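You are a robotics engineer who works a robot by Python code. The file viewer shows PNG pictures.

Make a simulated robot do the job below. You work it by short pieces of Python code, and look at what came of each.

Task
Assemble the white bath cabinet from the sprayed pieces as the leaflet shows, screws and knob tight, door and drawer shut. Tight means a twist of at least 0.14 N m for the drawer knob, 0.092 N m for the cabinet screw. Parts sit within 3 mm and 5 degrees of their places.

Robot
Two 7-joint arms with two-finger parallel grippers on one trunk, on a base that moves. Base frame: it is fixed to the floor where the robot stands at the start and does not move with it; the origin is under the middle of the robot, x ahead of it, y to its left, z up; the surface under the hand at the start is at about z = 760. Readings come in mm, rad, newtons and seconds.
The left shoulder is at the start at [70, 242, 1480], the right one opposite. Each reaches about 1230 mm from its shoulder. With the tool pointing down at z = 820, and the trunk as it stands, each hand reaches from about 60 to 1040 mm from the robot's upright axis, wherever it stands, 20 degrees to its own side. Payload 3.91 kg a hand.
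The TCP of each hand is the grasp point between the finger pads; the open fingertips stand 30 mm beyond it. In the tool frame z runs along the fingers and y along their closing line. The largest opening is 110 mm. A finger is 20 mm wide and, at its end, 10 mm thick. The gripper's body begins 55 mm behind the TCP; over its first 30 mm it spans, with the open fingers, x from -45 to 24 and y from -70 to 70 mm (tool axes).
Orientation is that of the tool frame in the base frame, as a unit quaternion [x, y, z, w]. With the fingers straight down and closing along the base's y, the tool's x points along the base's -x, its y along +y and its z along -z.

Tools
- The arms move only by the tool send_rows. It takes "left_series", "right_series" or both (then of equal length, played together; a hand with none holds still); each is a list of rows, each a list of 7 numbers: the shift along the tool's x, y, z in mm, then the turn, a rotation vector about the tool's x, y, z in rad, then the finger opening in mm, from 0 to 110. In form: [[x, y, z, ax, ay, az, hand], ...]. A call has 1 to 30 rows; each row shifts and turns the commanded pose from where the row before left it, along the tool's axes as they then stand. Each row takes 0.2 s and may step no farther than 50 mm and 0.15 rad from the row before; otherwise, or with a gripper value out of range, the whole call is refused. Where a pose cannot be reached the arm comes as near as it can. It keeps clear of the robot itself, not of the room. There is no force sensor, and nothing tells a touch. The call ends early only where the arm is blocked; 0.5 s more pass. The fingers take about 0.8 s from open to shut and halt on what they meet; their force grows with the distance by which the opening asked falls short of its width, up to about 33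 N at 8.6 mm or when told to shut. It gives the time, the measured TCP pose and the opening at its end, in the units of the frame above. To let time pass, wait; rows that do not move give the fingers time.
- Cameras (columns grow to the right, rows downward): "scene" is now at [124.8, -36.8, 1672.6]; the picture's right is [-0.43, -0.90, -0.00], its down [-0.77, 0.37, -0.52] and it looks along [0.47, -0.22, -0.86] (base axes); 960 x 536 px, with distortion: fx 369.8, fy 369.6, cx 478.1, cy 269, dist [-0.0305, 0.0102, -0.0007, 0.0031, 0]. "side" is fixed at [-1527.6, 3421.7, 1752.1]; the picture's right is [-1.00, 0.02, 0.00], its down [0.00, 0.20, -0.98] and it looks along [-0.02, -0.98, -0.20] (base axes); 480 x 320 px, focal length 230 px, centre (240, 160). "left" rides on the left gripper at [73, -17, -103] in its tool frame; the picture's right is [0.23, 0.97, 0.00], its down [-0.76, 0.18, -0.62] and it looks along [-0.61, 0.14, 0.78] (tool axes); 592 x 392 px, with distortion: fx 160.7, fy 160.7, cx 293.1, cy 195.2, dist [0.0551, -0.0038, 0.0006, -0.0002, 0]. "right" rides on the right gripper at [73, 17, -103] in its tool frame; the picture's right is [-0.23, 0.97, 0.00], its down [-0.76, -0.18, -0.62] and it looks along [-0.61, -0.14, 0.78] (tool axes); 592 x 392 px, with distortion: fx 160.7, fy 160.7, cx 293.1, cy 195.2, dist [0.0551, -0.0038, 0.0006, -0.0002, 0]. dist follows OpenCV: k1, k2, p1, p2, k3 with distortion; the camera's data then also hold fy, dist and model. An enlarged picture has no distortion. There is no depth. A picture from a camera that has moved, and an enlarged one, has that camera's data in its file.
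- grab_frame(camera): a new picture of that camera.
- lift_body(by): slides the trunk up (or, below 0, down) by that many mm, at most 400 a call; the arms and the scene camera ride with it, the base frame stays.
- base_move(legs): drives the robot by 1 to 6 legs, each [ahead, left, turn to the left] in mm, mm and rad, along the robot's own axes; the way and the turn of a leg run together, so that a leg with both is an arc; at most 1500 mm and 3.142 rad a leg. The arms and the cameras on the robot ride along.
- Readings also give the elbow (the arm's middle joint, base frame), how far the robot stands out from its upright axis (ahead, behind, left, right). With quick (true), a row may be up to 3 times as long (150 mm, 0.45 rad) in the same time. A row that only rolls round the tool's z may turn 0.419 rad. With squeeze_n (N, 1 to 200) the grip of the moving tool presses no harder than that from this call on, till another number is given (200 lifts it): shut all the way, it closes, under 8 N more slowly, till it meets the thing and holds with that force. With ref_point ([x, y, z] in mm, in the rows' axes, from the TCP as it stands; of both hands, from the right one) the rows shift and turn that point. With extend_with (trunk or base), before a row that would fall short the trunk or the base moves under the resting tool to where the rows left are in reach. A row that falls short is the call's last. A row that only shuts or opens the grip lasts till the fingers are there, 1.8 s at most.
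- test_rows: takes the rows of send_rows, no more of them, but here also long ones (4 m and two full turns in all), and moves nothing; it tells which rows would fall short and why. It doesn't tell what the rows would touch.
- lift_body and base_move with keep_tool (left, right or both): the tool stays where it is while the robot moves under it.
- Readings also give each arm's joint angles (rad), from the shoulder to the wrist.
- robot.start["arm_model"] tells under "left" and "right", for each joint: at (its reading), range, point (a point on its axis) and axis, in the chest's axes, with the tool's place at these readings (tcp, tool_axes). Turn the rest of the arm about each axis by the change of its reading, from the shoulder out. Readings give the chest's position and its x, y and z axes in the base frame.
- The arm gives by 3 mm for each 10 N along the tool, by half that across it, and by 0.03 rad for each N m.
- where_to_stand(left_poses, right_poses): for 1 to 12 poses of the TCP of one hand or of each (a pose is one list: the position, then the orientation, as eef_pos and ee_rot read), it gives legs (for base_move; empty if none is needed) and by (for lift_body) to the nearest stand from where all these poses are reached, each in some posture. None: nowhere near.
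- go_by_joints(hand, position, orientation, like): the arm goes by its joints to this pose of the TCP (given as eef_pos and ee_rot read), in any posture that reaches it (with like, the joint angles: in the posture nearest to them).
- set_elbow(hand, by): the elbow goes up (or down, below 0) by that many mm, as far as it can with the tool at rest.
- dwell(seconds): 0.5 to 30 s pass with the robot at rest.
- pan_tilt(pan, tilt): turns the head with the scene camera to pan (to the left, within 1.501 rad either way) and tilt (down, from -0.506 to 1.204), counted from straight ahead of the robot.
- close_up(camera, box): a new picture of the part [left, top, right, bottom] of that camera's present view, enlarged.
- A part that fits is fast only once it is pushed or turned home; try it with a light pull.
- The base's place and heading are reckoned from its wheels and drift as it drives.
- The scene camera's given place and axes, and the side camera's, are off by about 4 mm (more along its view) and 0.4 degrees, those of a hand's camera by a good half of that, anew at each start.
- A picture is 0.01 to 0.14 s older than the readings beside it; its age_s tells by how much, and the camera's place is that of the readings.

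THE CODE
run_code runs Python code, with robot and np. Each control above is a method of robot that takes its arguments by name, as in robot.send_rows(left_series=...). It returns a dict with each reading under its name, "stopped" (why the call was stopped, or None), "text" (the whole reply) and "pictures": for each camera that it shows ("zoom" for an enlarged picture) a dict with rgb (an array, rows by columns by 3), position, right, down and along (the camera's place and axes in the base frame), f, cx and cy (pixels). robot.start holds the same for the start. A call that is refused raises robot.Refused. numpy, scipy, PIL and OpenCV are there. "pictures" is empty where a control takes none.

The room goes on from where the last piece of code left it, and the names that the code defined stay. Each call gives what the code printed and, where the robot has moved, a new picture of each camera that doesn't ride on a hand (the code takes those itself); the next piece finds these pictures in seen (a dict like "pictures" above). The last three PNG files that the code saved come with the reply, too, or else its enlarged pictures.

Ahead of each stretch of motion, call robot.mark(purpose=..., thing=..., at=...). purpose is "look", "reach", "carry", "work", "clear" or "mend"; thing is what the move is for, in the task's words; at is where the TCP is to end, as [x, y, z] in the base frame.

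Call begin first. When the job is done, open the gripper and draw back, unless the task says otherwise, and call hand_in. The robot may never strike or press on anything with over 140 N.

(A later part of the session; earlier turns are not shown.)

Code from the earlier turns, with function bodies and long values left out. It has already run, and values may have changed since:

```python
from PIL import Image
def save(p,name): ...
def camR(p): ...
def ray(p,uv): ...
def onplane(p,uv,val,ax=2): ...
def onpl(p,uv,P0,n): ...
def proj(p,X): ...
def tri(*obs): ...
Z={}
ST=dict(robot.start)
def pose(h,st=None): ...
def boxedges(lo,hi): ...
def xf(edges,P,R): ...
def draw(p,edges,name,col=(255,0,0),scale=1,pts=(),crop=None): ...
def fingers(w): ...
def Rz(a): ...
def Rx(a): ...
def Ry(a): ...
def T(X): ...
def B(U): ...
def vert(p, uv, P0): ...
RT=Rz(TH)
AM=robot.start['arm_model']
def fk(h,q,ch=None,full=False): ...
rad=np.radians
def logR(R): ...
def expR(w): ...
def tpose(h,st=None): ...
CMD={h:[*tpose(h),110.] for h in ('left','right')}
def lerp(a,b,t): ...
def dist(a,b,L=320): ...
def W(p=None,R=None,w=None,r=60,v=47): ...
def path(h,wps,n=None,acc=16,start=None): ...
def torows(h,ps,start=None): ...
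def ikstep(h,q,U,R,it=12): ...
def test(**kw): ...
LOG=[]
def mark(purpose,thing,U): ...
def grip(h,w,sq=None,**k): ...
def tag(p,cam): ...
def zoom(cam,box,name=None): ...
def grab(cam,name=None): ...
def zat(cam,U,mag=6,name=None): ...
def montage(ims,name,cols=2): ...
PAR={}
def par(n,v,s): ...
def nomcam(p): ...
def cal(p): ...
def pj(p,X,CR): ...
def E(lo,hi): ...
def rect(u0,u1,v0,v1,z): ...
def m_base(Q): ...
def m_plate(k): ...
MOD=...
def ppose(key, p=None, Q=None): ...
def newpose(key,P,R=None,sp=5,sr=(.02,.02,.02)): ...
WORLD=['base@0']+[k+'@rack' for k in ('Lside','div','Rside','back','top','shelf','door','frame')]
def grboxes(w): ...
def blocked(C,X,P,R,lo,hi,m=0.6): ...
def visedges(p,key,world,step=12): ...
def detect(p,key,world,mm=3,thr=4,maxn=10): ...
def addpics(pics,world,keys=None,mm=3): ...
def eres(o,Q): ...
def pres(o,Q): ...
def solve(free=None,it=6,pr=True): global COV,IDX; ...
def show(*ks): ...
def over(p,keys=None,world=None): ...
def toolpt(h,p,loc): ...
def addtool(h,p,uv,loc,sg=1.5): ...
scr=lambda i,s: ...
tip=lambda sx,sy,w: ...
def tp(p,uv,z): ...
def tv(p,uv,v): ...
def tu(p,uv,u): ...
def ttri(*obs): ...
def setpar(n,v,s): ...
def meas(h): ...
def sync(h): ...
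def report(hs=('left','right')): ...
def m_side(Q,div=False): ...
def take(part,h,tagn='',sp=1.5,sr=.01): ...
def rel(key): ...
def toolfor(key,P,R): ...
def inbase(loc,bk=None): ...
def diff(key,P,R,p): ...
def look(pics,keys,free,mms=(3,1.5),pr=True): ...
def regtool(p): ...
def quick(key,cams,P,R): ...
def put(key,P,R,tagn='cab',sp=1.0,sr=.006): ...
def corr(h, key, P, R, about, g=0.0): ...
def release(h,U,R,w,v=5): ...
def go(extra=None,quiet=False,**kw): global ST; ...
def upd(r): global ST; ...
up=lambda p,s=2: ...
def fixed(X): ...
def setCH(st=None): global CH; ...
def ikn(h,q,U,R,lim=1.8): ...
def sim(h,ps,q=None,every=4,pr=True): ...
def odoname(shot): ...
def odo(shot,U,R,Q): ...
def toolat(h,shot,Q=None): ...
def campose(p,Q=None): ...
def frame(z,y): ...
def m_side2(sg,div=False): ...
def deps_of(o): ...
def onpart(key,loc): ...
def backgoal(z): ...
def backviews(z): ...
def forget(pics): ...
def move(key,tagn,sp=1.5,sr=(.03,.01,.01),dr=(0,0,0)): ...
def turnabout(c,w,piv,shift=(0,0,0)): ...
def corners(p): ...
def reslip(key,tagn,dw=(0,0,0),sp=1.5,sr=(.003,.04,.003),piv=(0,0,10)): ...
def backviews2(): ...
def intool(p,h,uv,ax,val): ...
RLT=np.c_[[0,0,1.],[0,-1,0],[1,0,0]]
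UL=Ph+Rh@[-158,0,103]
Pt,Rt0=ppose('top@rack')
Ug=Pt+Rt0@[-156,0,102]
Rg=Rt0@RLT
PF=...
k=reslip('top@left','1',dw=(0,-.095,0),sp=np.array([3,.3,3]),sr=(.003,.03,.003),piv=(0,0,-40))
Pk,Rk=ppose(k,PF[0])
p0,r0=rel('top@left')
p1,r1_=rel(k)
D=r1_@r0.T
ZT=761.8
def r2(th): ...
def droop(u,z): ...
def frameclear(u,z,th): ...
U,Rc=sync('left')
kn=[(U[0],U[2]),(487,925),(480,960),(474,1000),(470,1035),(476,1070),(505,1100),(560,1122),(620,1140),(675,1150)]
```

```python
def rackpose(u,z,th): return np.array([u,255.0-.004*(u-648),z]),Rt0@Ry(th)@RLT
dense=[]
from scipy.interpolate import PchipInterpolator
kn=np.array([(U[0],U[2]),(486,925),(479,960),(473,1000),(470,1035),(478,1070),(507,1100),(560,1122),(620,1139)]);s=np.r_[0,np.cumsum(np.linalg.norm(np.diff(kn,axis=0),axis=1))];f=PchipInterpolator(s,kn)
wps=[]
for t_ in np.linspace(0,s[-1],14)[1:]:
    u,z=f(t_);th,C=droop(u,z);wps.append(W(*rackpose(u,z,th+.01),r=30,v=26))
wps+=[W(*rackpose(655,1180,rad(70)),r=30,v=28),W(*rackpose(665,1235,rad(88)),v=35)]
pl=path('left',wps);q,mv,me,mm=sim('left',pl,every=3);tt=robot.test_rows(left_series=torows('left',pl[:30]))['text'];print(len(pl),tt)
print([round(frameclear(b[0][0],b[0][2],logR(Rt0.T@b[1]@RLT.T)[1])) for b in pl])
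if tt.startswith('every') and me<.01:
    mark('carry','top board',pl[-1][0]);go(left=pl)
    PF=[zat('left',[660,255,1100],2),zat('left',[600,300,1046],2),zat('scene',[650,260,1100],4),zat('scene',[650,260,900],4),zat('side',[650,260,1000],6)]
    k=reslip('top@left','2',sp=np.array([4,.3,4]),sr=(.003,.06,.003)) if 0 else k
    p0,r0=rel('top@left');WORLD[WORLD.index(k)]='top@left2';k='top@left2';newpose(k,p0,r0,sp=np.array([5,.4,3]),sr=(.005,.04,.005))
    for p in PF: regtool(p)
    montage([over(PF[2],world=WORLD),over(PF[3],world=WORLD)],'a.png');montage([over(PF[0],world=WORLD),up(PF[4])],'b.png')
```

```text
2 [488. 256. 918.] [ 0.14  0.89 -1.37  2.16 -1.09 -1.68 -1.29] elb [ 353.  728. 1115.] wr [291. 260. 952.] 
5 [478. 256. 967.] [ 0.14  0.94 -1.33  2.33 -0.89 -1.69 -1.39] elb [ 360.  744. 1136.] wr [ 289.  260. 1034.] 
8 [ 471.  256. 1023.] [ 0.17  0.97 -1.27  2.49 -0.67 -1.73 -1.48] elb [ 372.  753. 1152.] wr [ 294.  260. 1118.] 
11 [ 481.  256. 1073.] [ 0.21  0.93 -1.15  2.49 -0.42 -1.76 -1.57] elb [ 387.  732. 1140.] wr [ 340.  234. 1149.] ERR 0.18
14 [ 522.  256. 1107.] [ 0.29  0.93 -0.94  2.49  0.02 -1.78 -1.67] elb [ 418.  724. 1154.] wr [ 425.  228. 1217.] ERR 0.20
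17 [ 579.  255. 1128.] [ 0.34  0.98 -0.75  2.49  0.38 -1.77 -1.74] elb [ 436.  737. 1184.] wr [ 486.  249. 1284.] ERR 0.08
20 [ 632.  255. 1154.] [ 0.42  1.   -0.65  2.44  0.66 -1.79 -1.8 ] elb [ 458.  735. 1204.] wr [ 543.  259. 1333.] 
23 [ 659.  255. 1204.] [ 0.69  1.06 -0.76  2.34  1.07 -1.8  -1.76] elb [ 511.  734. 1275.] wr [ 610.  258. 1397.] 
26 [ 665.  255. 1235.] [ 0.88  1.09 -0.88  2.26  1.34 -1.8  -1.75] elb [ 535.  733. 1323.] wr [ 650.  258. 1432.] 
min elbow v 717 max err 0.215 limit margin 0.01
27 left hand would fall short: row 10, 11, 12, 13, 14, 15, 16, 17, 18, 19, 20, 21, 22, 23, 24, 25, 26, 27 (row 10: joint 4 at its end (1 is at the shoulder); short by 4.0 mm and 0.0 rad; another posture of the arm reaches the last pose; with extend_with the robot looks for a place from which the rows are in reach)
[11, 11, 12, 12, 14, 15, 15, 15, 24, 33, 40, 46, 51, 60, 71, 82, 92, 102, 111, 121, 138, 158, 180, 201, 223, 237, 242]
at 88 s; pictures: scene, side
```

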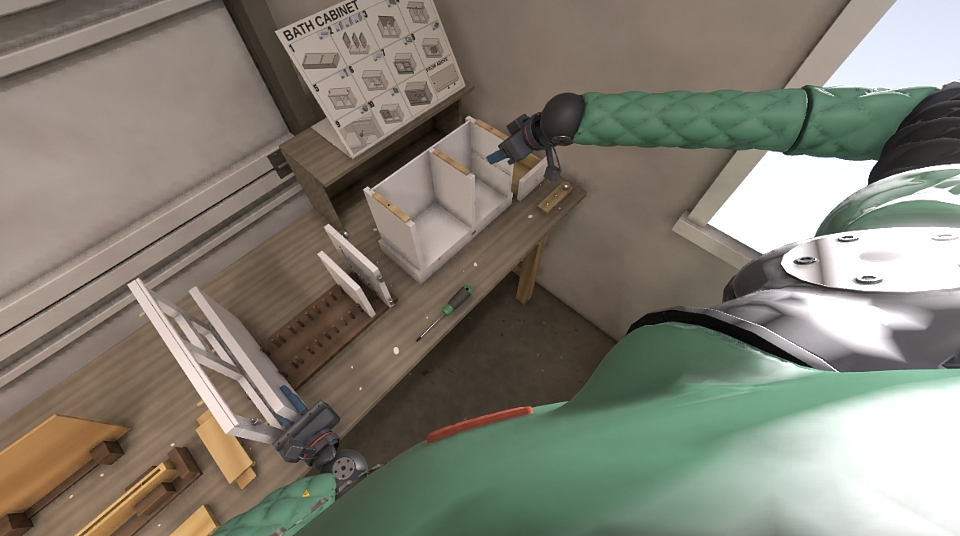

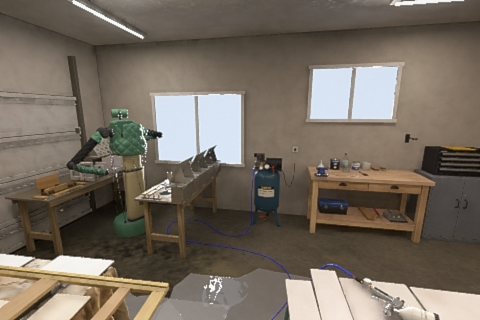

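```python
kn=np.array([(U[0],U[2]),(487,925),(481,960),(479,1000),(485,1030),(503,1054),(545,1076),(605,1100),(670,1122)]);s=np.r_[0,np.cumsum(np.linalg.norm(np.diff(kn,axis=0),axis=1))];f=PchipInterpolator(s,kn)
wps=[]
for t_ in np.linspace(0,s[-1],15)[1:]:
    u,z=f(t_);th,C=droop(u,z);lag=np.interp(z,[900,1000,1100,1122],[.1,.17,.17,.15]);wps.append(W(*rackpose(u,z,th-lag),r=30,v=27));print(round(u),round(z),round(np.degrees(th)),C.round(),end=' | ')
wps+=[W(*rackpose(700,1160,rad(60)),r=30,v=30),W(*rackpose(690,1235,rad(79)),v=38)]
pl=path('left',wps);q,mv,me,mm=sim('left',pl,every=3);tt=robot.test_rows(left_series=torows('left',pl[:30]))['text'];print(len(pl),tt)
print([round(frameclear(b[0][0],b[0][2],logR(Rt0.T@b[1]@RLT.T)[1])) for b in pl])
```

```text
488 922 10 [821. 761.] | 483 946 14 [804. 761.] | 480 971 18 [786. 761.] | 479 995 23 [766. 762.] | 482 1020 28 [750. 765.] | 492 1042 32 [741. 768.] | 509 1059 36 [739. 768.] | 532 1070 40 [741. 765.] | 554 1080 43 [743. 762.] | 577 1090 46 [749. 762.] | 600 1098 49 [754. 762.] | 623 1107 53 [758. 762.] | 647 1115 56 [759. 762.] | 670 1122 61 [756. 762.] | 2 [484. 256. 939.] [ 0.14  0.9  -1.37  2.19 -1.14 -1.7  -1.31] elb [ 354.  731. 1118.] wr [286. 260. 964.] 
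5 [ 480.  256. 1000.] [ 0.15  0.95 -1.33  2.37 -0.95 -1.72 -1.43] elb [ 364.  747. 1140.] wr [ 287.  260. 1054.] 
8 [ 502.  256. 1051.] [ 0.21  1.   -1.24  2.5  -0.66 -1.73 -1.51] elb [ 387.  755. 1165.] wr [ 319.  260. 1136.] 
11 [ 554.  255. 1080.] [ 0.3   1.03 -1.1   2.5  -0.31 -1.68 -1.56] elb [ 416.  755. 1189.] wr [ 392.  255. 1183.] ERR 0.03
14 [ 614.  255. 1103.] [ 0.4   1.07 -0.97  2.48  0.05 -1.63 -1.62] elb [ 443.  759. 1221.] wr [ 463.  259. 1237.] 
17 [ 667.  255. 1123.] [ 0.5   1.07 -0.88  2.39  0.38 -1.61 -1.71] elb [ 468.  752. 1241.] wr [ 541.  259. 1279.] 
20 [ 698.  255. 1175.] [ 0.62  1.06 -0.78  2.33  0.75 -1.7  -1.81] elb [ 497.  738. 1259.] wr [ 606.  258. 1353.] 
23 [ 691.  255. 1231.] [ 0.79  1.07 -0.79  2.28  1.13 -1.8  -1.79] elb [ 528.  729. 1298.] wr [ 642.  258. 1423.] 
24 [ 690.  255. 1235.] [ 0.82  1.07 -0.81  2.27  1.16 -1.8  -1.79] elb [ 531.  730. 1305.] wr [ 645.  258. 1429.] 
min elbow v 717 max err 0.036 limit margin 0.01
25 every row is in reach
[11, 14, 17, 18, 18, 16, 14, 13, 9, 2, 14, 26, 38, 49, 60, 70, 80, 92, 110, 132, 158, 186, 212, 228, 234]
at 88 s; pictures: scene, side
```

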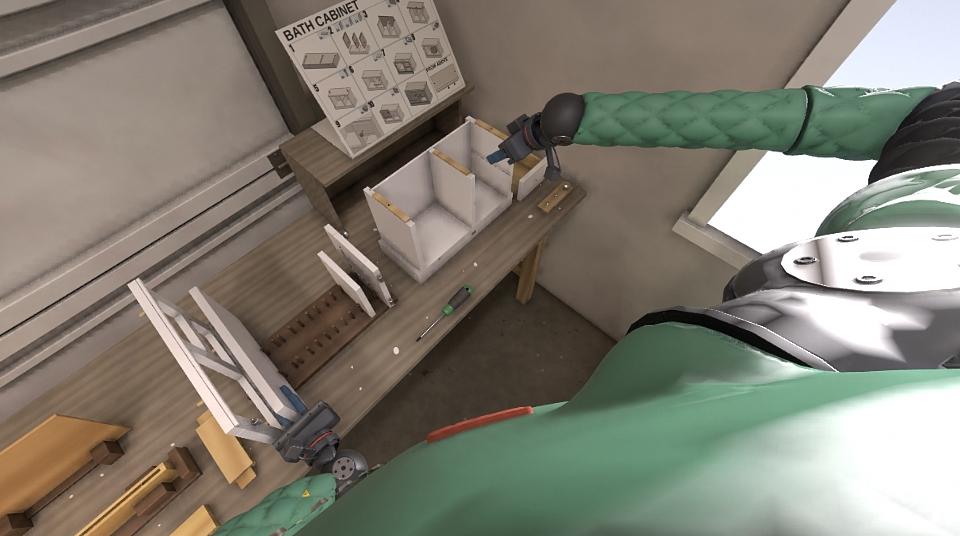

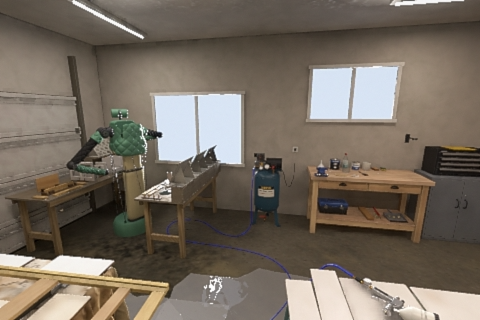

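```python
def rackpose(u,z,th):
    yw=np.interp(z,[965,1030],[0,.09]);E_=Rz(yw);pv=np.array([690,254.8,0])
    return pv+E_@(np.array([u,255.0-.004*(u-648),z])-pv),E_@Rt0@Ry(th)@RLT
wps=[]
for t_ in np.linspace(0,s[-1],15)[1:]:
    u,z=f(t_);th,C=droop(u,z);lag=np.interp(z,[900,1000,1100,1122],[.1,.17,.17,.15]);wps.append(W(*rackpose(u,z,th-lag),r=30,v=27))
wps+=[W(*rackpose(700,1160,rad(60)),r=30,v=30),W([690,245,1235],Rt0@Ry(rad(79))@RLT,v=38)]
pl=path('left',wps);q,mv,me,mm=sim('left',pl,every=6);tt=robot.test_rows(left_series=torows('left',pl[:30]))['text'];print(len(pl),tt)
if tt.startswith('every'):
    mark('carry','top board',pl[-1][0]);go(left=pl)
    PF=[zat('left',[690,245,1100],2),zat('left',[600,300,1046],2),zat('scene',[680,245,1130],4),zat('scene',[680,245,930],4),zat('side',[650,260,1000],6)]
    k=reslip(k,'2',dw=(0,-.07,0),sp=np.array([5,.4,3]),sr=(.005,.04,.005),piv=(0,0,0))
    for p in PF: regtool(p)
    montage([over(PF[2],world=WORLD),over(PF[3],world=WORLD)],'a.png');montage([over(PF[0],world=WORLD),up(PF[4])],'b.png')
```

```text
5 [480. 246. 999.] [ 0.15  0.91 -1.32  2.36 -0.95 -1.77 -1.45] elb [ 361.  731. 1123.] wr [ 287.  241. 1053.] 
11 [ 554.  243. 1080.] [ 0.22  0.93 -0.99  2.51 -0.34 -1.78 -1.62] elb [ 395.  731. 1144.] wr [ 386.  233. 1191.] 
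17 [ 668.  253. 1123.] [ 0.39  0.98 -0.73  2.39  0.32 -1.72 -1.74] elb [ 450.  730. 1189.] wr [ 542.  246. 1279.] 
23 [ 691.  246. 1231.] [ 0.83  1.06 -0.83  2.27  1.13 -1.8  -1.77] elb [ 535.  722. 1300.] wr [ 642.  249. 1423.] 
24 [ 690.  245. 1235.] [ 0.85  1.06 -0.84  2.27  1.16 -1.8  -1.77] elb [ 538.  722. 1307.] wr [ 645.  249. 1429.] 
min elbow v 717 max err 0.001 limit margin 0.01
25 every row is in reach
t 93.6 rows 25
left at [ 686.2  243.2 1237.5] err [-3.8 -1.8  2.5] mrad [  2. -13.  -6.] read-cam [-0.5  9.1 -0.5] w 17.8 q [ 0.78  1.06 -0.77  2.28  1.12 -1.82 -1.78] elb [ 523.  724. 1294.]
at 94 s; pictures: scene, side, a.png, b.png
```

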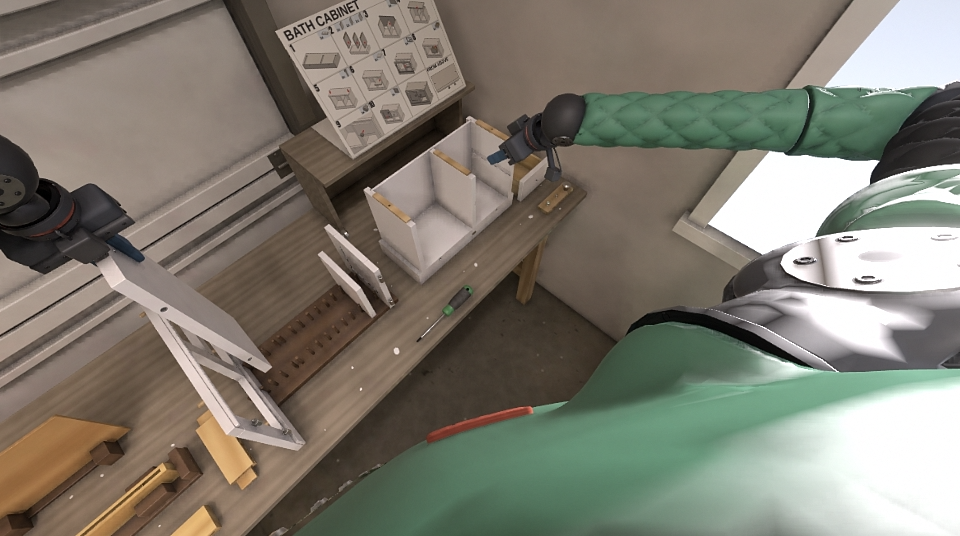

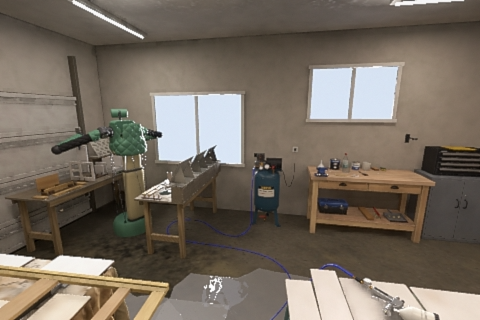

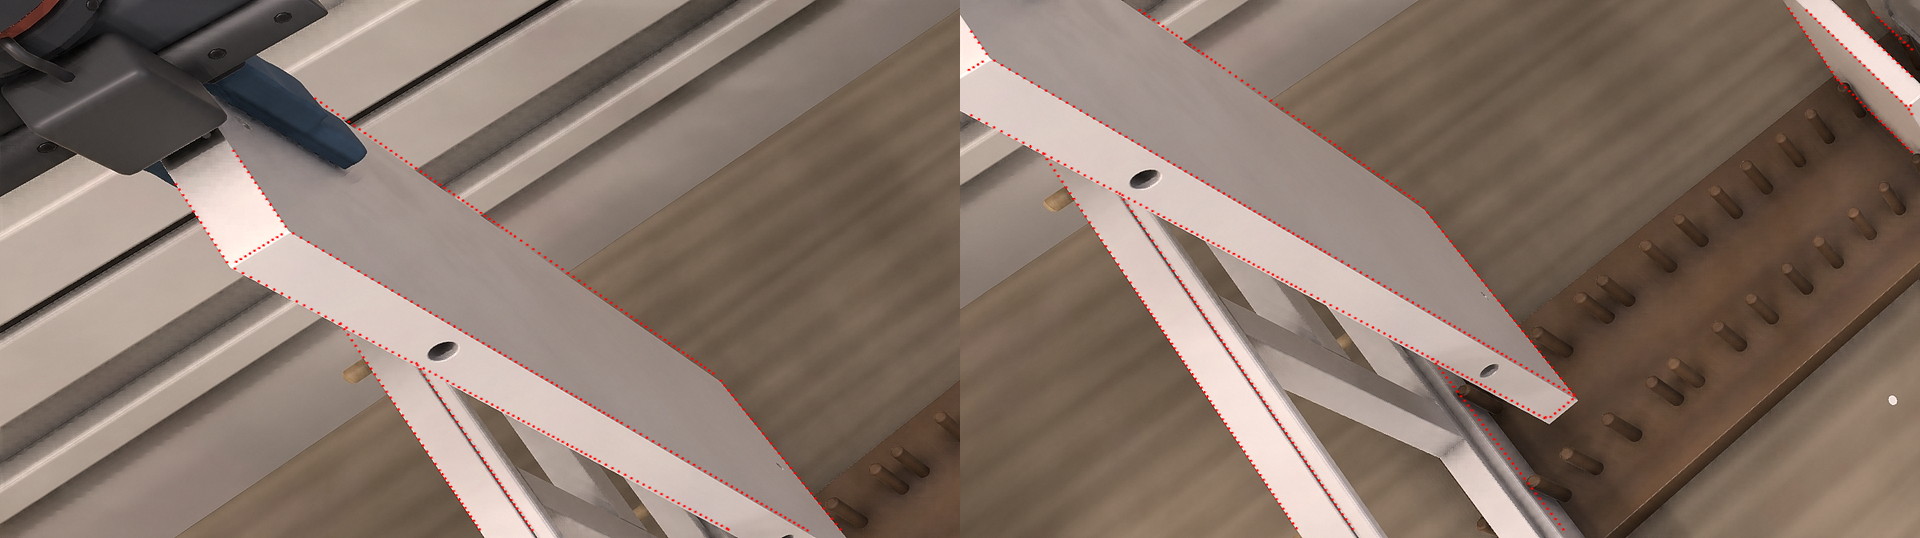

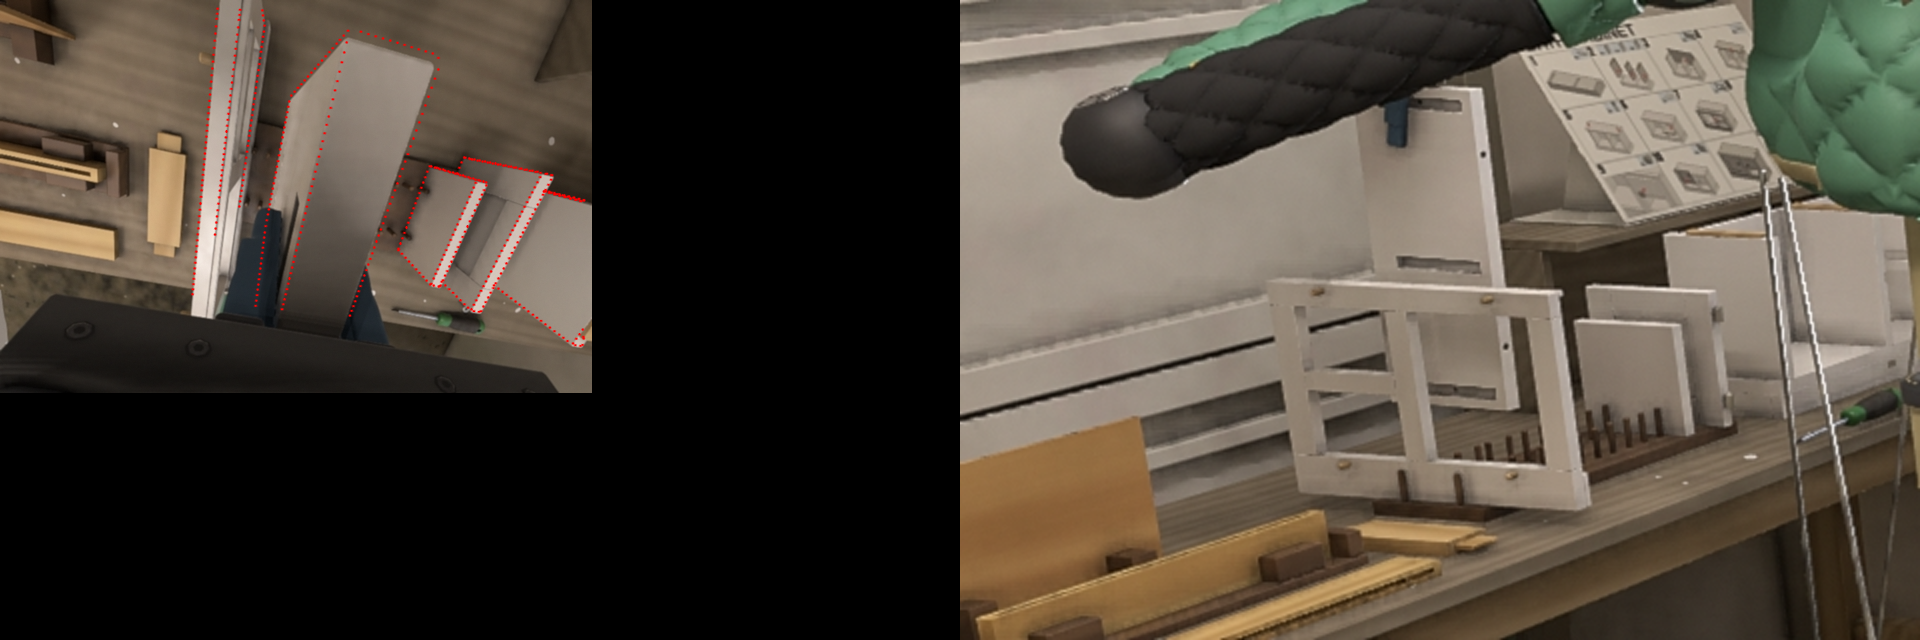

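```python
look(PF[:4],None,[k],(6,4,3,2,1.2));show(k);Pk,Rk=ppose(k,PF[0])
def onboard(p,uv,Pk,Rk,ax,val):
    o,d=ray(cal(p),uv);o=(T(o)-Pk)@Rk;d=T(d)@Rk;return (o+d*(val-o[ax])/d[ax]).round(1)
print('dowel holes',onboard(PF[2],(443,350),Pk,Rk,2,0),onboard(PF[3],(1489-960,371),Pk,Rk,2,0))
print('mortises',[onboard(PF[4],((x-960)/2,y/2),Pk,Rk,1,9) for x,y in [(1396,256),(1481,274),(1461,105),(1495,399)]])
RTOP=Rz(-np.pi/2-.004)@Rx(-np.pi/2)
def boardpose(al,tcp):
    Rb=Rx(al-np.pi/2)@RTOP;return np.array(tcp,float),Rb@rel(k)[1].T
print(logR(boardpose(0,[0,0,0])[1]@toolat('left',len(LOG))[1].T))
sync('left')
pl=path('left',[W(*boardpose(rad(28),[672,205,1262]),r=60,v=40),W(*boardpose(rad(55),[660,120,1270]),v=40)])
def lowest(ps,key,box):
    p_,r_=rel(key);import itertools
    c=np.array(list(itertools.product(*box)),float)
    for b in ps:
        X=(c@r_.T+p_)@b[1].T+b[0];i=X[:,2].argmin();print(X[i].round(),end=' ')
    print()
lowest(pl,k,[(-200,200),(-9,9),(0,170)])
q,mv,me,mm=sim('left',pl,every=6);tt=robot.test_rows(left_series=torows('left',pl[:30]))['text'];print(len(pl),tt)
```

```text
n 498 median 0.24 >3: 0.0
top@left2 [-129.8   -0.3  135.3    0.2   -7.8   -0.9] +- [0.3 0.2 0.6 0.8 1.9 1.5]
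dowel holes [-121.    -0.4    0. ] [120.    0.2   0. ]
mortises [array([ 17.6,   9. , 137.4]), array([31.9,  9. , 16.6]), array([-177. ,    9. ,   17.7]), array([190.1,   9. ,  16.9])]
[ 3.14 -0.02  0.04]
[592. 246. 878.] [591. 218. 880.] [590. 175. 886.] [589. 130. 898.] [588.  87. 916.] [587.  46. 938.] [585.   8. 965.] [584. -26. 997.] [ 583.  -57. 1032.] [ 581.  -83. 1070.] [ 580. -104. 1111.] [ 578. -120. 1154.] [ 577. -131. 1199.] [ 575.  264. 1241.] [ 574.  260. 1237.] [ 574.  257. 1233.] [ 573.  252. 1230.] [ 572.  247. 1227.] [ 572.  241. 1224.] [ 571.  235. 1222.] [ 570.  229. 1220.] [ 568.  215. 1220.] [ 564.  193. 1225.] [ 562.  178. 1229.] [ 559.  163. 1233.] [ 557.  154. 1236.] [ 557.  151. 1237.] 
5 [ 684.  235. 1243.] [ 0.53  1.23 -0.57  2.31  1.31 -1.14 -1.82] elb [ 457.  801. 1321.] wr [ 637.  342. 1404.] 
11 [ 679.  224. 1250.] [ 0.05  1.27 -0.3   2.26  2.   -0.36 -2.48] elb [ 382.  841. 1309.] wr [ 635.  409. 1300.] 
17 [ 675.  213. 1257.] [-0.12  0.48  0.08  2.14  2.39 -0.71 -2.98] elb [228. 619. 999.] wr [ 633.  380. 1173.] 
23 [ 665.  154. 1267.] [-0.04  0.04  0.15  2.1   2.26 -0.89 -2.92] elb [178. 399. 939.] wr [ 622.  287. 1140.] 
26 [ 660.  120. 1270.] [-0.03  0.16  0.05  2.14  2.09 -0.78 -2.82] elb [206. 451. 945.] wr [ 618.  276. 1169.] 
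min elbow v 355 max err 0.001 limit margin 0.02
27 every row is in reach
at 94 s; pictures: scene, side
```

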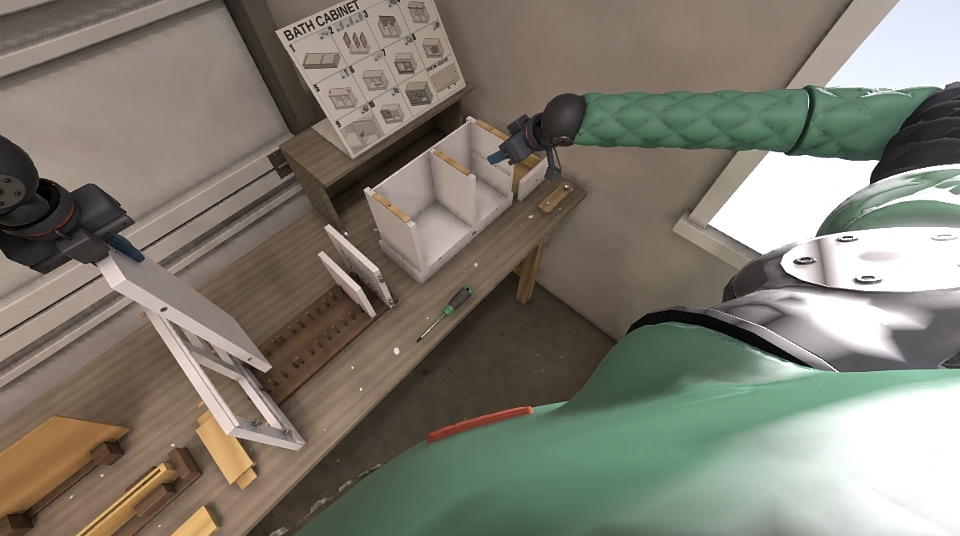

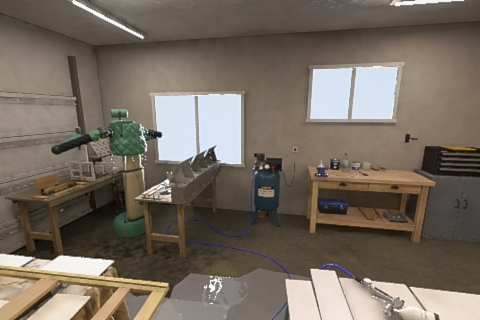

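```python
def boardpose(al,tcp):
    Rb=Rx(np.pi/2-al)@RTOP;return np.array(tcp,float),Rb@rel(k)[1].T
print(logR(boardpose(0,[0,0,0])[1]@toolat('left',len(LOG))[1].T))
pl=path('left',[W(*boardpose(rad(28),[672,205,1262]),r=60,v=40),W(*boardpose(rad(55),[660,120,1270]),v=40)])
lowest(pl,k,[(-200,200),(-9,9),(0,170)])
q,mv,me,mm=sim('left',pl,every=6);tt=robot.test_rows(left_series=torows('left',pl[:30]))['text'];print(len(pl),tt)
if len(pl)<16 and tt.startswith('every'):
    mark('carry','top board',[658,-202,1090]);go(left=pl)
    PF=[zat('left',[660,60,1220],2),zat('scene',[620,80,1230],4),zat('scene',[620,-130,1090],4)]
    k=reslip(k,'3',sp=np.array([2,2,2]),sr=(.03,.02,.02),piv=(0,0,0))
    for p in PF: regtool(p)
    montage([over(PF[1],world=WORLD),over(PF[2],world=WORLD)],'a.png')
```

```text
[-0.    0.03  0.01]
[591. 244. 879.] [587. 213. 884.] [582. 165. 895.] [576. 114. 912.] [570.  63. 932.] [736.  12. 954.] [733. -39. 978.] [ 730.  -88. 1005.] [ 728. -132. 1033.] [ 726. -159. 1052.] [ 725. -167. 1058.] 
5 [ 670.  192. 1263.] [ 0.64  1.1  -0.61  2.33  1.27 -1.3  -1.73] elb [ 495.  754. 1285.] wr [ 628.  293. 1429.] 
10 [ 660.  120. 1270.] [ 0.5   1.   -0.54  2.33  1.22 -0.95 -1.7 ] elb [ 479.  730. 1223.] wr [ 618.  277. 1384.] 
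min elbow v 721 max err 0.0 limit margin 0.18
11 every row is in reach
t 96.2 rows 11
left at [ 661.2  120.1 1270.2] err [1.2 0.1 0.2] mrad [26.  3.  0.] read-cam [ 0.5  8.4 -0.8] w 17.8 q [ 0.46  1.   -0.49  2.32  1.21 -0.99 -1.71] elb [ 471.  728. 1217.]
at 96 s; pictures: scene, side, a.png
```

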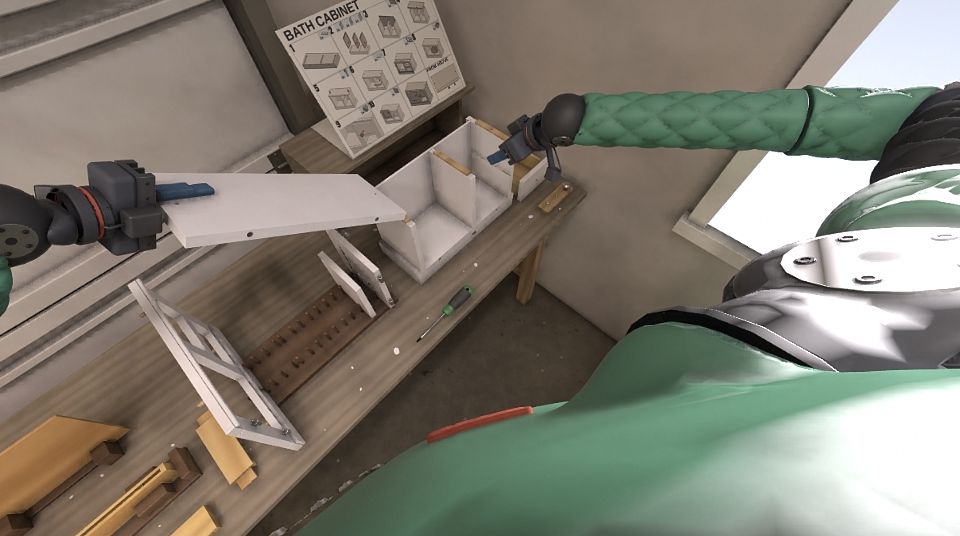

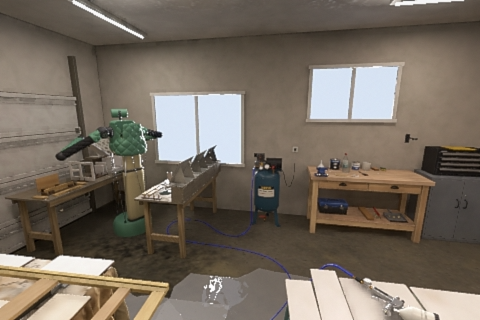

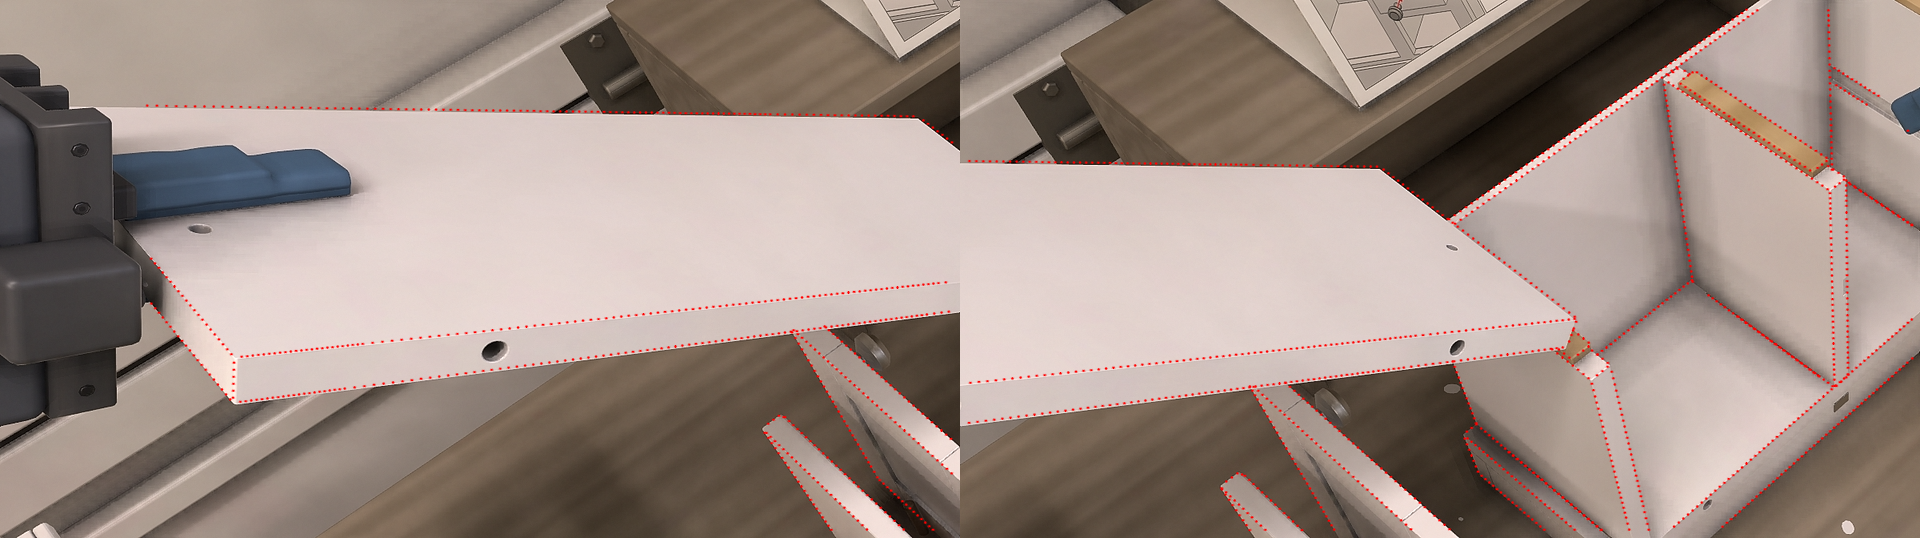

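```python
look(PF,None,[k],(3,2,1.2));show(k)
Ph=inbase([0,0,278])[0];UL,RL=toolfor(k,Ph,RTOP);RLc=Rx(-.008)@RL;print(Ph,UL)
sync('left');sync('right')
pl=path('left',[W(*boardpose(rad(78),[660,-30,1185]),r=120,v=42),W(UL,RLc,v=35)])
lowest(pl,k,[(-200,200),(-9,9),(0,170)])
URp=Ph+RTOP@[-6,0,-58]
pr=path('right',[W(URp,RTOP,46)],n=len(pl))
sim('left',pl,every=6);sim('right',pr,every=6);n=max(len(pl),len(pr));pl+=[pl[-1]]*(n-len(pl));pr+=[pr[-1]]*(n-len(pr))
tt=robot.test_rows(left_series=torows('left',pl),right_series=torows('right',pr))['text'];print(n,tt)
if tt.startswith('every'):
    mark('carry','top board',UL);go(left=pl,right=pr)
    k=reslip(k,'4',sp=np.array([2,2,2]),sr=(.02,.02,.02),piv=(0,0,0))
    PF=[zat('left',[660,-260,1090],2),zat('scene',[620,-220,1050],5),zat('scene',[620,-480,1050],5),zat('right',[560,-520,1050],2),zat('right',[560,-330,1050],2),zat('right',[560,-200,1050],2.5),zat('right',[560,-450,900],2)]
    look(PF,None,[k],(4,3,2,1.2));show(k);diff(k,Ph,RTOP,PF[0])
    montage([over(PF[1]),over(PF[2])],'a.png');montage([over(p) for p in PF[3:]],'b.png')
```

```text
n 643 median 0.19 >3: 0.0
top@left3 [-129.8   -0.2  136.3    0.5    1.7    0.4] +- [0.3 0.3 0.5 1.  1.7 2. ]
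[ 556.1  -357.63 1089.71] [ 660.02 -200.72 1089.45]
[ 726. -169. 1050.] [ 726. -194. 1055.] [ 726. -233. 1062.] [ 726. -274. 1071.] [ 726. -312. 1080.] [ 726. -348. 1086.] [ 725. -383. 1091.] [ 725. -415. 1093.] [ 725. -446. 1093.] [ 725. -476. 1092.] [ 725. -505. 1089.] [ 725. -533. 1086.] [ 557. -151. 1084.] [ 557. -158. 1080.] 
5 [ 660.   -8. 1197.] [ 0.38  0.68 -0.6   2.17  1.04 -0.69 -1.81] elb [ 447.  613. 1087.] wr [ 618.  174. 1257.] 
11 [ 660. -176. 1103.] [ 0.42  0.41 -0.8   1.83  1.14 -0.3  -2.11] elb [ 437.  473. 1026.] wr [ 618.   14. 1114.] 
13 [ 660. -201. 1089.] [ 0.45  0.39 -0.87  1.77  1.22 -0.22 -2.18] elb [ 448.  456. 1030.] wr [ 618.  -10. 1095.] 
min elbow v 456 max err 0.001 limit margin 0.19
5 [ 496. -394. 1100.] [ 0.65  1.3  -1.19  2.23 -0.01 -0.75  0.71] elb [ -92. -594. 1347.] wr [ 326. -360. 1202.] 
11 [ 498. -360. 1092.] [ 0.51  1.24 -1.21  2.17 -0.93 -0.72  0.62] elb [ -95. -581. 1308.] wr [ 300. -342. 1116.] 
14 [ 498. -351. 1090.] [ 0.49  1.23 -1.22  2.13 -1.16 -0.7   0.61] elb [ -94. -579. 1301.] wr [ 299. -347. 1097.] 
min elbow v -600 max err 0.0 limit margin 0.29
15 every row is in reach
STOPPED stopped in row 11 (left hand): the arm was blocked; the commanded pose is now the measured one
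left at [ 662.4  -98.6 1155.5] err [  2.4 102.1  66. ] mrad [177.  -3.   4.] read-cam [ 4.2  8.2 -0.6] w 17.9 q [ 0.38  0.52 -0.67  2.02  1.   -0.54 -1.91] elb [ 432.  538. 1046.]
right at [ 496.4 -376.1 1096.5] err [ -1.7 -24.7   6.8] mrad [ 544.  242. -238.] read-cam [9.7 5.5 0.3] w 50.8 q [ 0.57  1.24 -1.19  2.2  -0.46 -0.74  0.62] elb [ -87. -589. 1310.]
Traceback (most recent call last):
  File "code73", line 12, in <module>
    mark('carry','top board',UL);go(left=pl,right=pr)
                                 ~~^^^^^^^^^^^^^^^^^^
  File "code35", line 13, in go
    raise RuntimeError('stopped')
RuntimeError: stopped
at 99 s; pictures: scene, side
```

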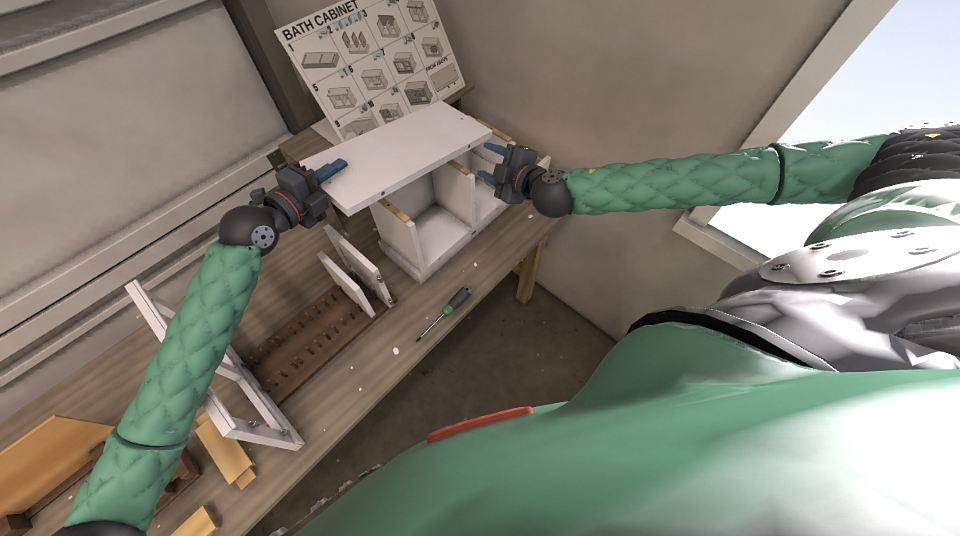

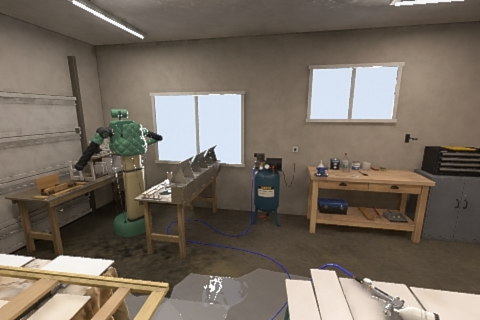

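```python
CMD['left'][2]=0;CMD['right'][2]=46
f1=zat('scene',[450,310,920],5);f2=zat('scene',[820,310,1000],5);f3=zat('side',[650,310,950],6)
montage([over(f1,world=WORLD),over(f2,world=WORLD)],'a.png');Image.fromarray(up(f3)).save('b.png')
def envboxes():
    o=[('wall',np.zeros(3),np.eye(3),([-2000,-1000,0],[2000,-781,2500])),('win',np.zeros(3),np.eye(3),([-1500,-1000,800],[125,-735,2200])),('table',np.zeros(3),np.eye(3),([400,-770,660],[1030,1200,762])),('riser',np.zeros(3),np.eye(3),([875,-740,760],[1130,-115,950])),('leaflet',np.zeros(3),np.eye(3),([900,-720,950],[1130,-230,1260])),('wood',np.zeros(3),np.eye(3),([430,480,760],[1000,1000,930]))]
    for k_ in WORLD:
        if k_.split('@')[1].startswith(('left','right')): continue
        for b in MOD[k_.split('@')[0]](PAR)[1][:1]: o.append((k_,*ppose(k_),b))
    return o
def armclear(h,q,env):
    P=T(fk(h,q,full=True)[2])+[2,-10,-7];best=(1e9,'')
    for a,b,r0_,r1_,nm in((P[1],P[3],85,85,'upper'),(P[3],P[5],75,55,'fore')):
        t=np.linspace(0,1,16)[:,None];X=a+t*(b-a);r=r0_+t[:,0]*(r1_-r0_)
        for n,P_,R_,(lo,hi) in env:
            Y=(X-P_)@R_;d=(np.linalg.norm(np.maximum(0,np.maximum(lo-Y,Y-np.array(hi))),axis=1)-r).min()
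            if d<best[0]: best=(round(d),nm+'-'+n)
    return best
def sim(h,ps,q=None,every=4,pr=True):
    q=np.array(ST[h+'_joint angles'] if q is None else q);me=0;mm=9;env=envboxes();mc=(1e9,'')
    lo,hi=np.array(AM[h]['range']).T
    for i,b in enumerate(ps):
        q,e=ikn(h,q,b[0],b[1]);P=T(fk(h,q,full=True)[2]);me=max(me,e);mm=min(mm,np.minimum(q-lo,hi-q).min());c=armclear(h,q,env);mc=min(mc,c)
        if pr and (i%every==every-1 or i==len(ps)-1): print(i,b[0].round(),q.round(2),'elb',P[3].round(),'wr',P[5].round(),c,'ERR %.2f'%e if e>0.01 else '')
    if pr: print(h,'min clearance',mc,'max err',round(me,3),'limit margin',round(mm,2))
    return q,mc[0],me,mm
print(armclear('left',ST['left_joint angles'],envboxes()))
def swivel(h,q,dz):
    q=np.array(q);X0,R_=fk(h,q);U_,R_=T(X0+[8,-5,-7]),RT.T@R_;z0=fk(h,q,full=True)[2][3][2]
    for _ in range(200):
        X,Rt_,P,A=fk(h,q,full=True);n=np.linalg.svd(np.vstack([np.cross(A,X-P).T/300,A.T]))[2][-1];g=(fk(h,q+n*1e-3,full=True)[2][3][2]-P[3][2])/1e-3;e=z0+dz-P[3][2]
        if abs(e)<2: break
        q,_e=ikstep(h,q+n*np.clip(e/g,-.05,.05),U_,R_)
    return q
pl=path('left',[W(UL,RLc,v=35)])
for dz in (150,220):
    q=swivel('left',ST['left_joint angles'],dz);print(dz,q.round(2));sim('left',pl,q,every=3)
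```

```text
(-7, 'fore-frame@rack')
150 [ 0.78  0.77 -1.2   2.02  0.38 -0.23 -1.  ]
2 [ 661. -138. 1130.] [ 0.72  0.65 -1.17  1.93  0.32 -0.19 -1.01] elb [ 551.  547. 1149.] wr [ 619.   51. 1155.] (33, 'fore-frame@rack') 
5 [ 660. -196. 1092.] [ 0.64  0.51 -1.12  1.78  0.25 -0.07 -1.04] elb [ 522.  485. 1094.] wr [ 618.   -6. 1099.] (-25, 'fore-frame@rack') 
6 [ 660. -201. 1089.] [ 0.63  0.49 -1.11  1.77  0.25 -0.06 -1.05] elb [ 520.  480. 1091.] wr [ 618.  -10. 1095.] (-29, 'fore-frame@rack') 
left min clearance (-29, 'fore-frame@rack') max err 0.001 limit margin 0.5
220 [ 1.    0.8  -1.47  2.02 -0.28 -0.22 -0.23]
2 [ 661. -138. 1130.] [ 0.88  0.69 -1.38  1.93 -0.36 -0.19 -0.22] elb [ 591.  548. 1204.] wr [ 619.   51. 1155.] (62, 'fore-frame@rack') 
5 [ 660. -196. 1092.] [ 0.69  0.53 -1.19  1.78 -0.5  -0.08 -0.25] elb [ 541.  489. 1114.] wr [ 618.   -6. 1099.] (-12, 'fore-frame@rack') 
6 [ 660. -201. 1089.] [ 0.68  0.51 -1.18  1.77 -0.51 -0.07 -0.25] elb [ 536.  483. 1107.] wr [ 618.  -10. 1095.] (-18, 'fore-frame@rack') 
left min clearance (-18, 'fore-frame@rack') max err 0.001 limit margin 0.5
at 99 s; pictures: a.png, b.png
```

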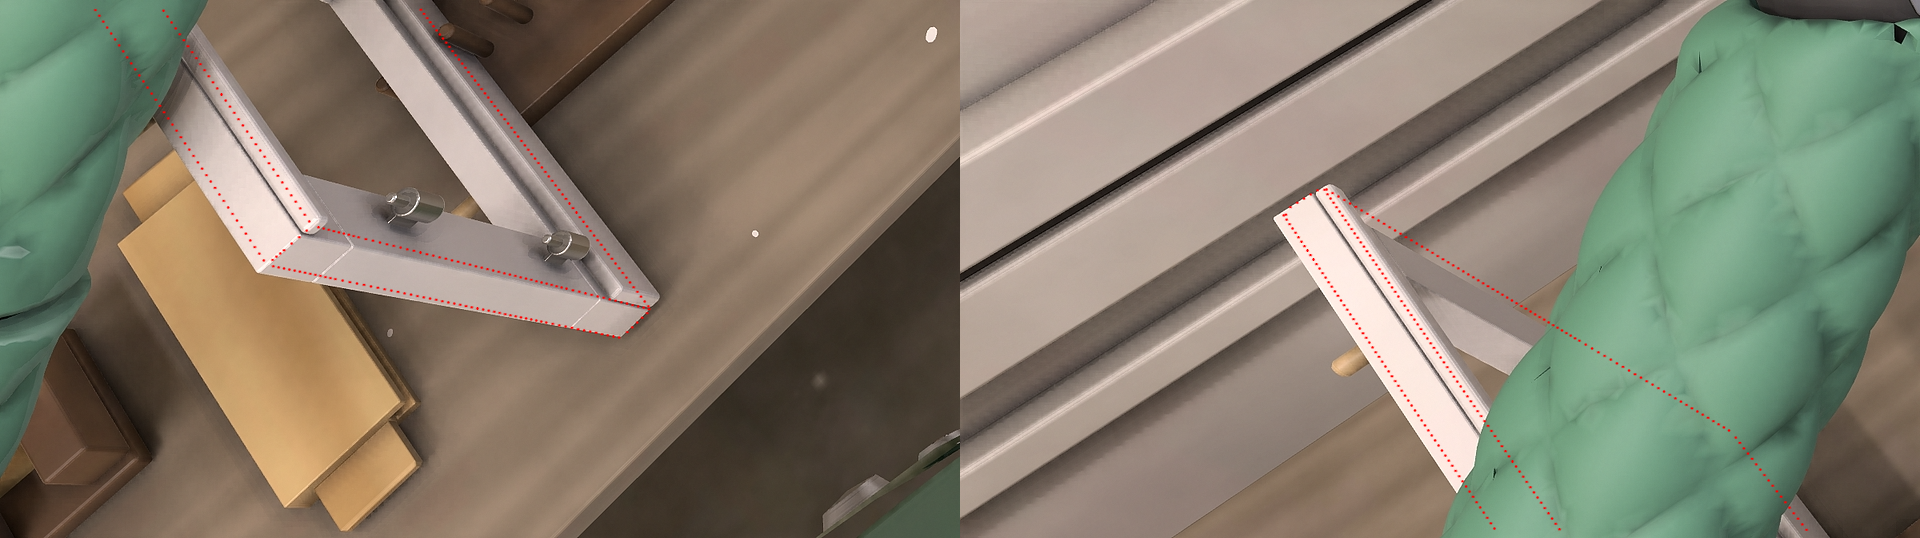

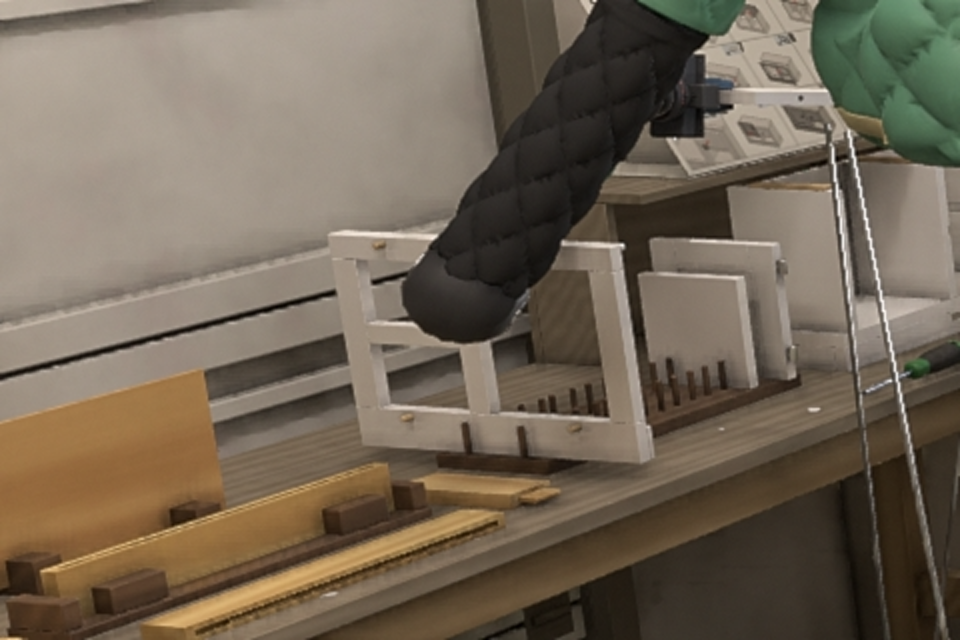

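```python
Ph=inbase([0,50,368])[0];UL,RL=toolfor(k,Ph,RTOP);RLc=Rx(-.030)@RL;print(UL)
q=swivel('left',ST['left_joint angles'],130);pl=path('left',[W(UL,RLc,v=35)]);_,c,_,_=sim('left',pl,q,every=3)
mark('mend','top board',CMD['left'][0])
if c>30:
    r=robot.set_elbow(hand='left',by=130);upd(r);print(r['stopped']);report(['left']);sync('left')
    pl=path('left',[W(UL,RL,v=35)]);_,c,_,_=sim('left',pl,every=3)
    URp=Ph+RTOP@[-6,0,-58];pr=path('right',[W(URp,RTOP,46)]);_,c2,_,_=sim('right',pr,every=3)
    n=max(len(pl),len(pr));pl=path('left',[W(UL,RL,v=35)],n=n);pr=path('right',[W(URp,RTOP,46)],n=n)
    tt=robot.test_rows(left_series=torows('left',pl),right_series=torows('right',pr))['text'];print(n,tt)
    if tt.startswith('every') and c>30 and c2>30:
        mark('carry','top board',UL);go(left=pl,right=pr)
        k=reslip(k,'4',sp=np.array([2,2,2]),sr=(.02,.02,.02),piv=(0,0,0));kf=move('frame@rack','rack2',sp=2,sr=(.03,.003,.01))
        PF=[zat('left',[660,-210,1180],2),zat('scene',[620,-170,1160],5),zat('scene',[620,-430,1160],5),zat('right',[560,-470,1170],2),zat('right',[560,-280,1170],2),zat('right',[560,-200,1050],2.5),zat('right',[560,-450,950],2)]
        look(PF,[w for w in WORLD if w!=kf],[k],(4,3,2,1.2));show(k);diff(k,Ph,RTOP,PF[0])
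        montage([over(PF[1]),over(PF[2])],'a.png');montage([over(p) for p in PF[3:]],'b.png')
```

```text
[ 660.21 -150.71 1179.45]
2 [ 661. -134. 1172.] [ 0.67  0.64 -1.07  1.97  0.5  -0.19 -1.19] elb [ 538.  548. 1134.] wr [ 619.   56. 1185.] (37, 'fore-frame@rack') 
4 [ 660. -151. 1179.] [ 0.65  0.59 -1.04  1.95  0.48 -0.15 -1.19] elb [ 531.  528. 1118.] wr [ 618.   40. 1181.] (23, 'fore-frame@rack') 
left min clearance (23, 'fore-frame@rack') max err 0.001 limit margin 0.5
at 99 s; pictures: none, as the robot has not moved
```

```python
r=robot.set_elbow(hand='left',by=120);upd(r);print(r['stopped']);report(['left']);sync('left');print(armclear('left',ST['left_joint angles'],envboxes()))
k=reslip(k,'4',sp=np.array([2,2,2]),sr=(.02,.02,.02),piv=(0,0,0));kf=move('frame@rack','rack2',sp=2,sr=(.03,.003,.01))
PF=[zat('left',[660,-160,1140],2),zat('scene',[620,-120,1140],5),zat('scene',[620,-380,1100],5),zat('right',[560,-420,1100],2),zat('right',[560,-200,1130],2),zat('right',[560,-450,950],2),zat('scene',[450,310,920],5),zat('scene',[820,310,1000],5)]
look(PF,None,[k,kf],(4,3,2,1.2));show(k,kf);Pk,Rk=ppose(k,PF[0]);print(Pk,logR(Rk@RTOP.T))
montage([over(PF[1]),over(PF[2]),over(PF[6]),over(PF[7])],'a.png')
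URp=Pk+Rk@[-6,0,-52];sync('right');pr=path('right',[W(URp,Rk,44)]);_,c2,_,_=sim('right',pr,every=3)
```

```text
None
left at [ 660.9  -99.9 1155.9] err [-1.5 -1.2  0.4] mrad [-16.   4.   5.] read-cam [4.9 8.1 0.3] w 17.9 q [ 0.7   0.74 -1.11  2.02  0.53 -0.25 -1.19] elb [ 536.  592. 1169.]
(60, 'fore-frame@rack')
n 866 median 0.29 >3: 0.0
top@left4 [-130.    -0.5  135.6    0.6   -2.6    2.5] +- [0.3 0.2 0.4 1.2 1.4 1.7]
frame@rack2 [648.9 313.5 775.6   8.5  -0.9   3.4] +- [0.9 0.4 1.  1.2 1.7 1.1]
[ 559.34 -253.7  1130.51] [ 0.15 -0.    0.01]
2 [ 499. -339. 1105.] [ 0.54  1.23 -1.19  2.24 -0.63 -0.77  0.6 ] elb [ -86. -582. 1305.] wr [ 306. -312. 1150.] (58, 'upper-win') 
5 [ 506. -265. 1127.] [ 0.53  1.14 -1.23  2.27 -0.88 -0.8   0.47] elb [ -62. -570. 1267.] wr [ 307. -257. 1140.] (70, 'upper-win') 
7 [ 507. -248. 1131.] [ 0.53  1.12 -1.24  2.28 -0.92 -0.8   0.43] elb [ -55. -567. 1259.] wr [ 309. -245. 1138.] (73, 'upper-win') 
right min clearance (54, 'upper-win') max err 0.001 limit margin 0.24
at 101 s; pictures: scene, side, a.png
```

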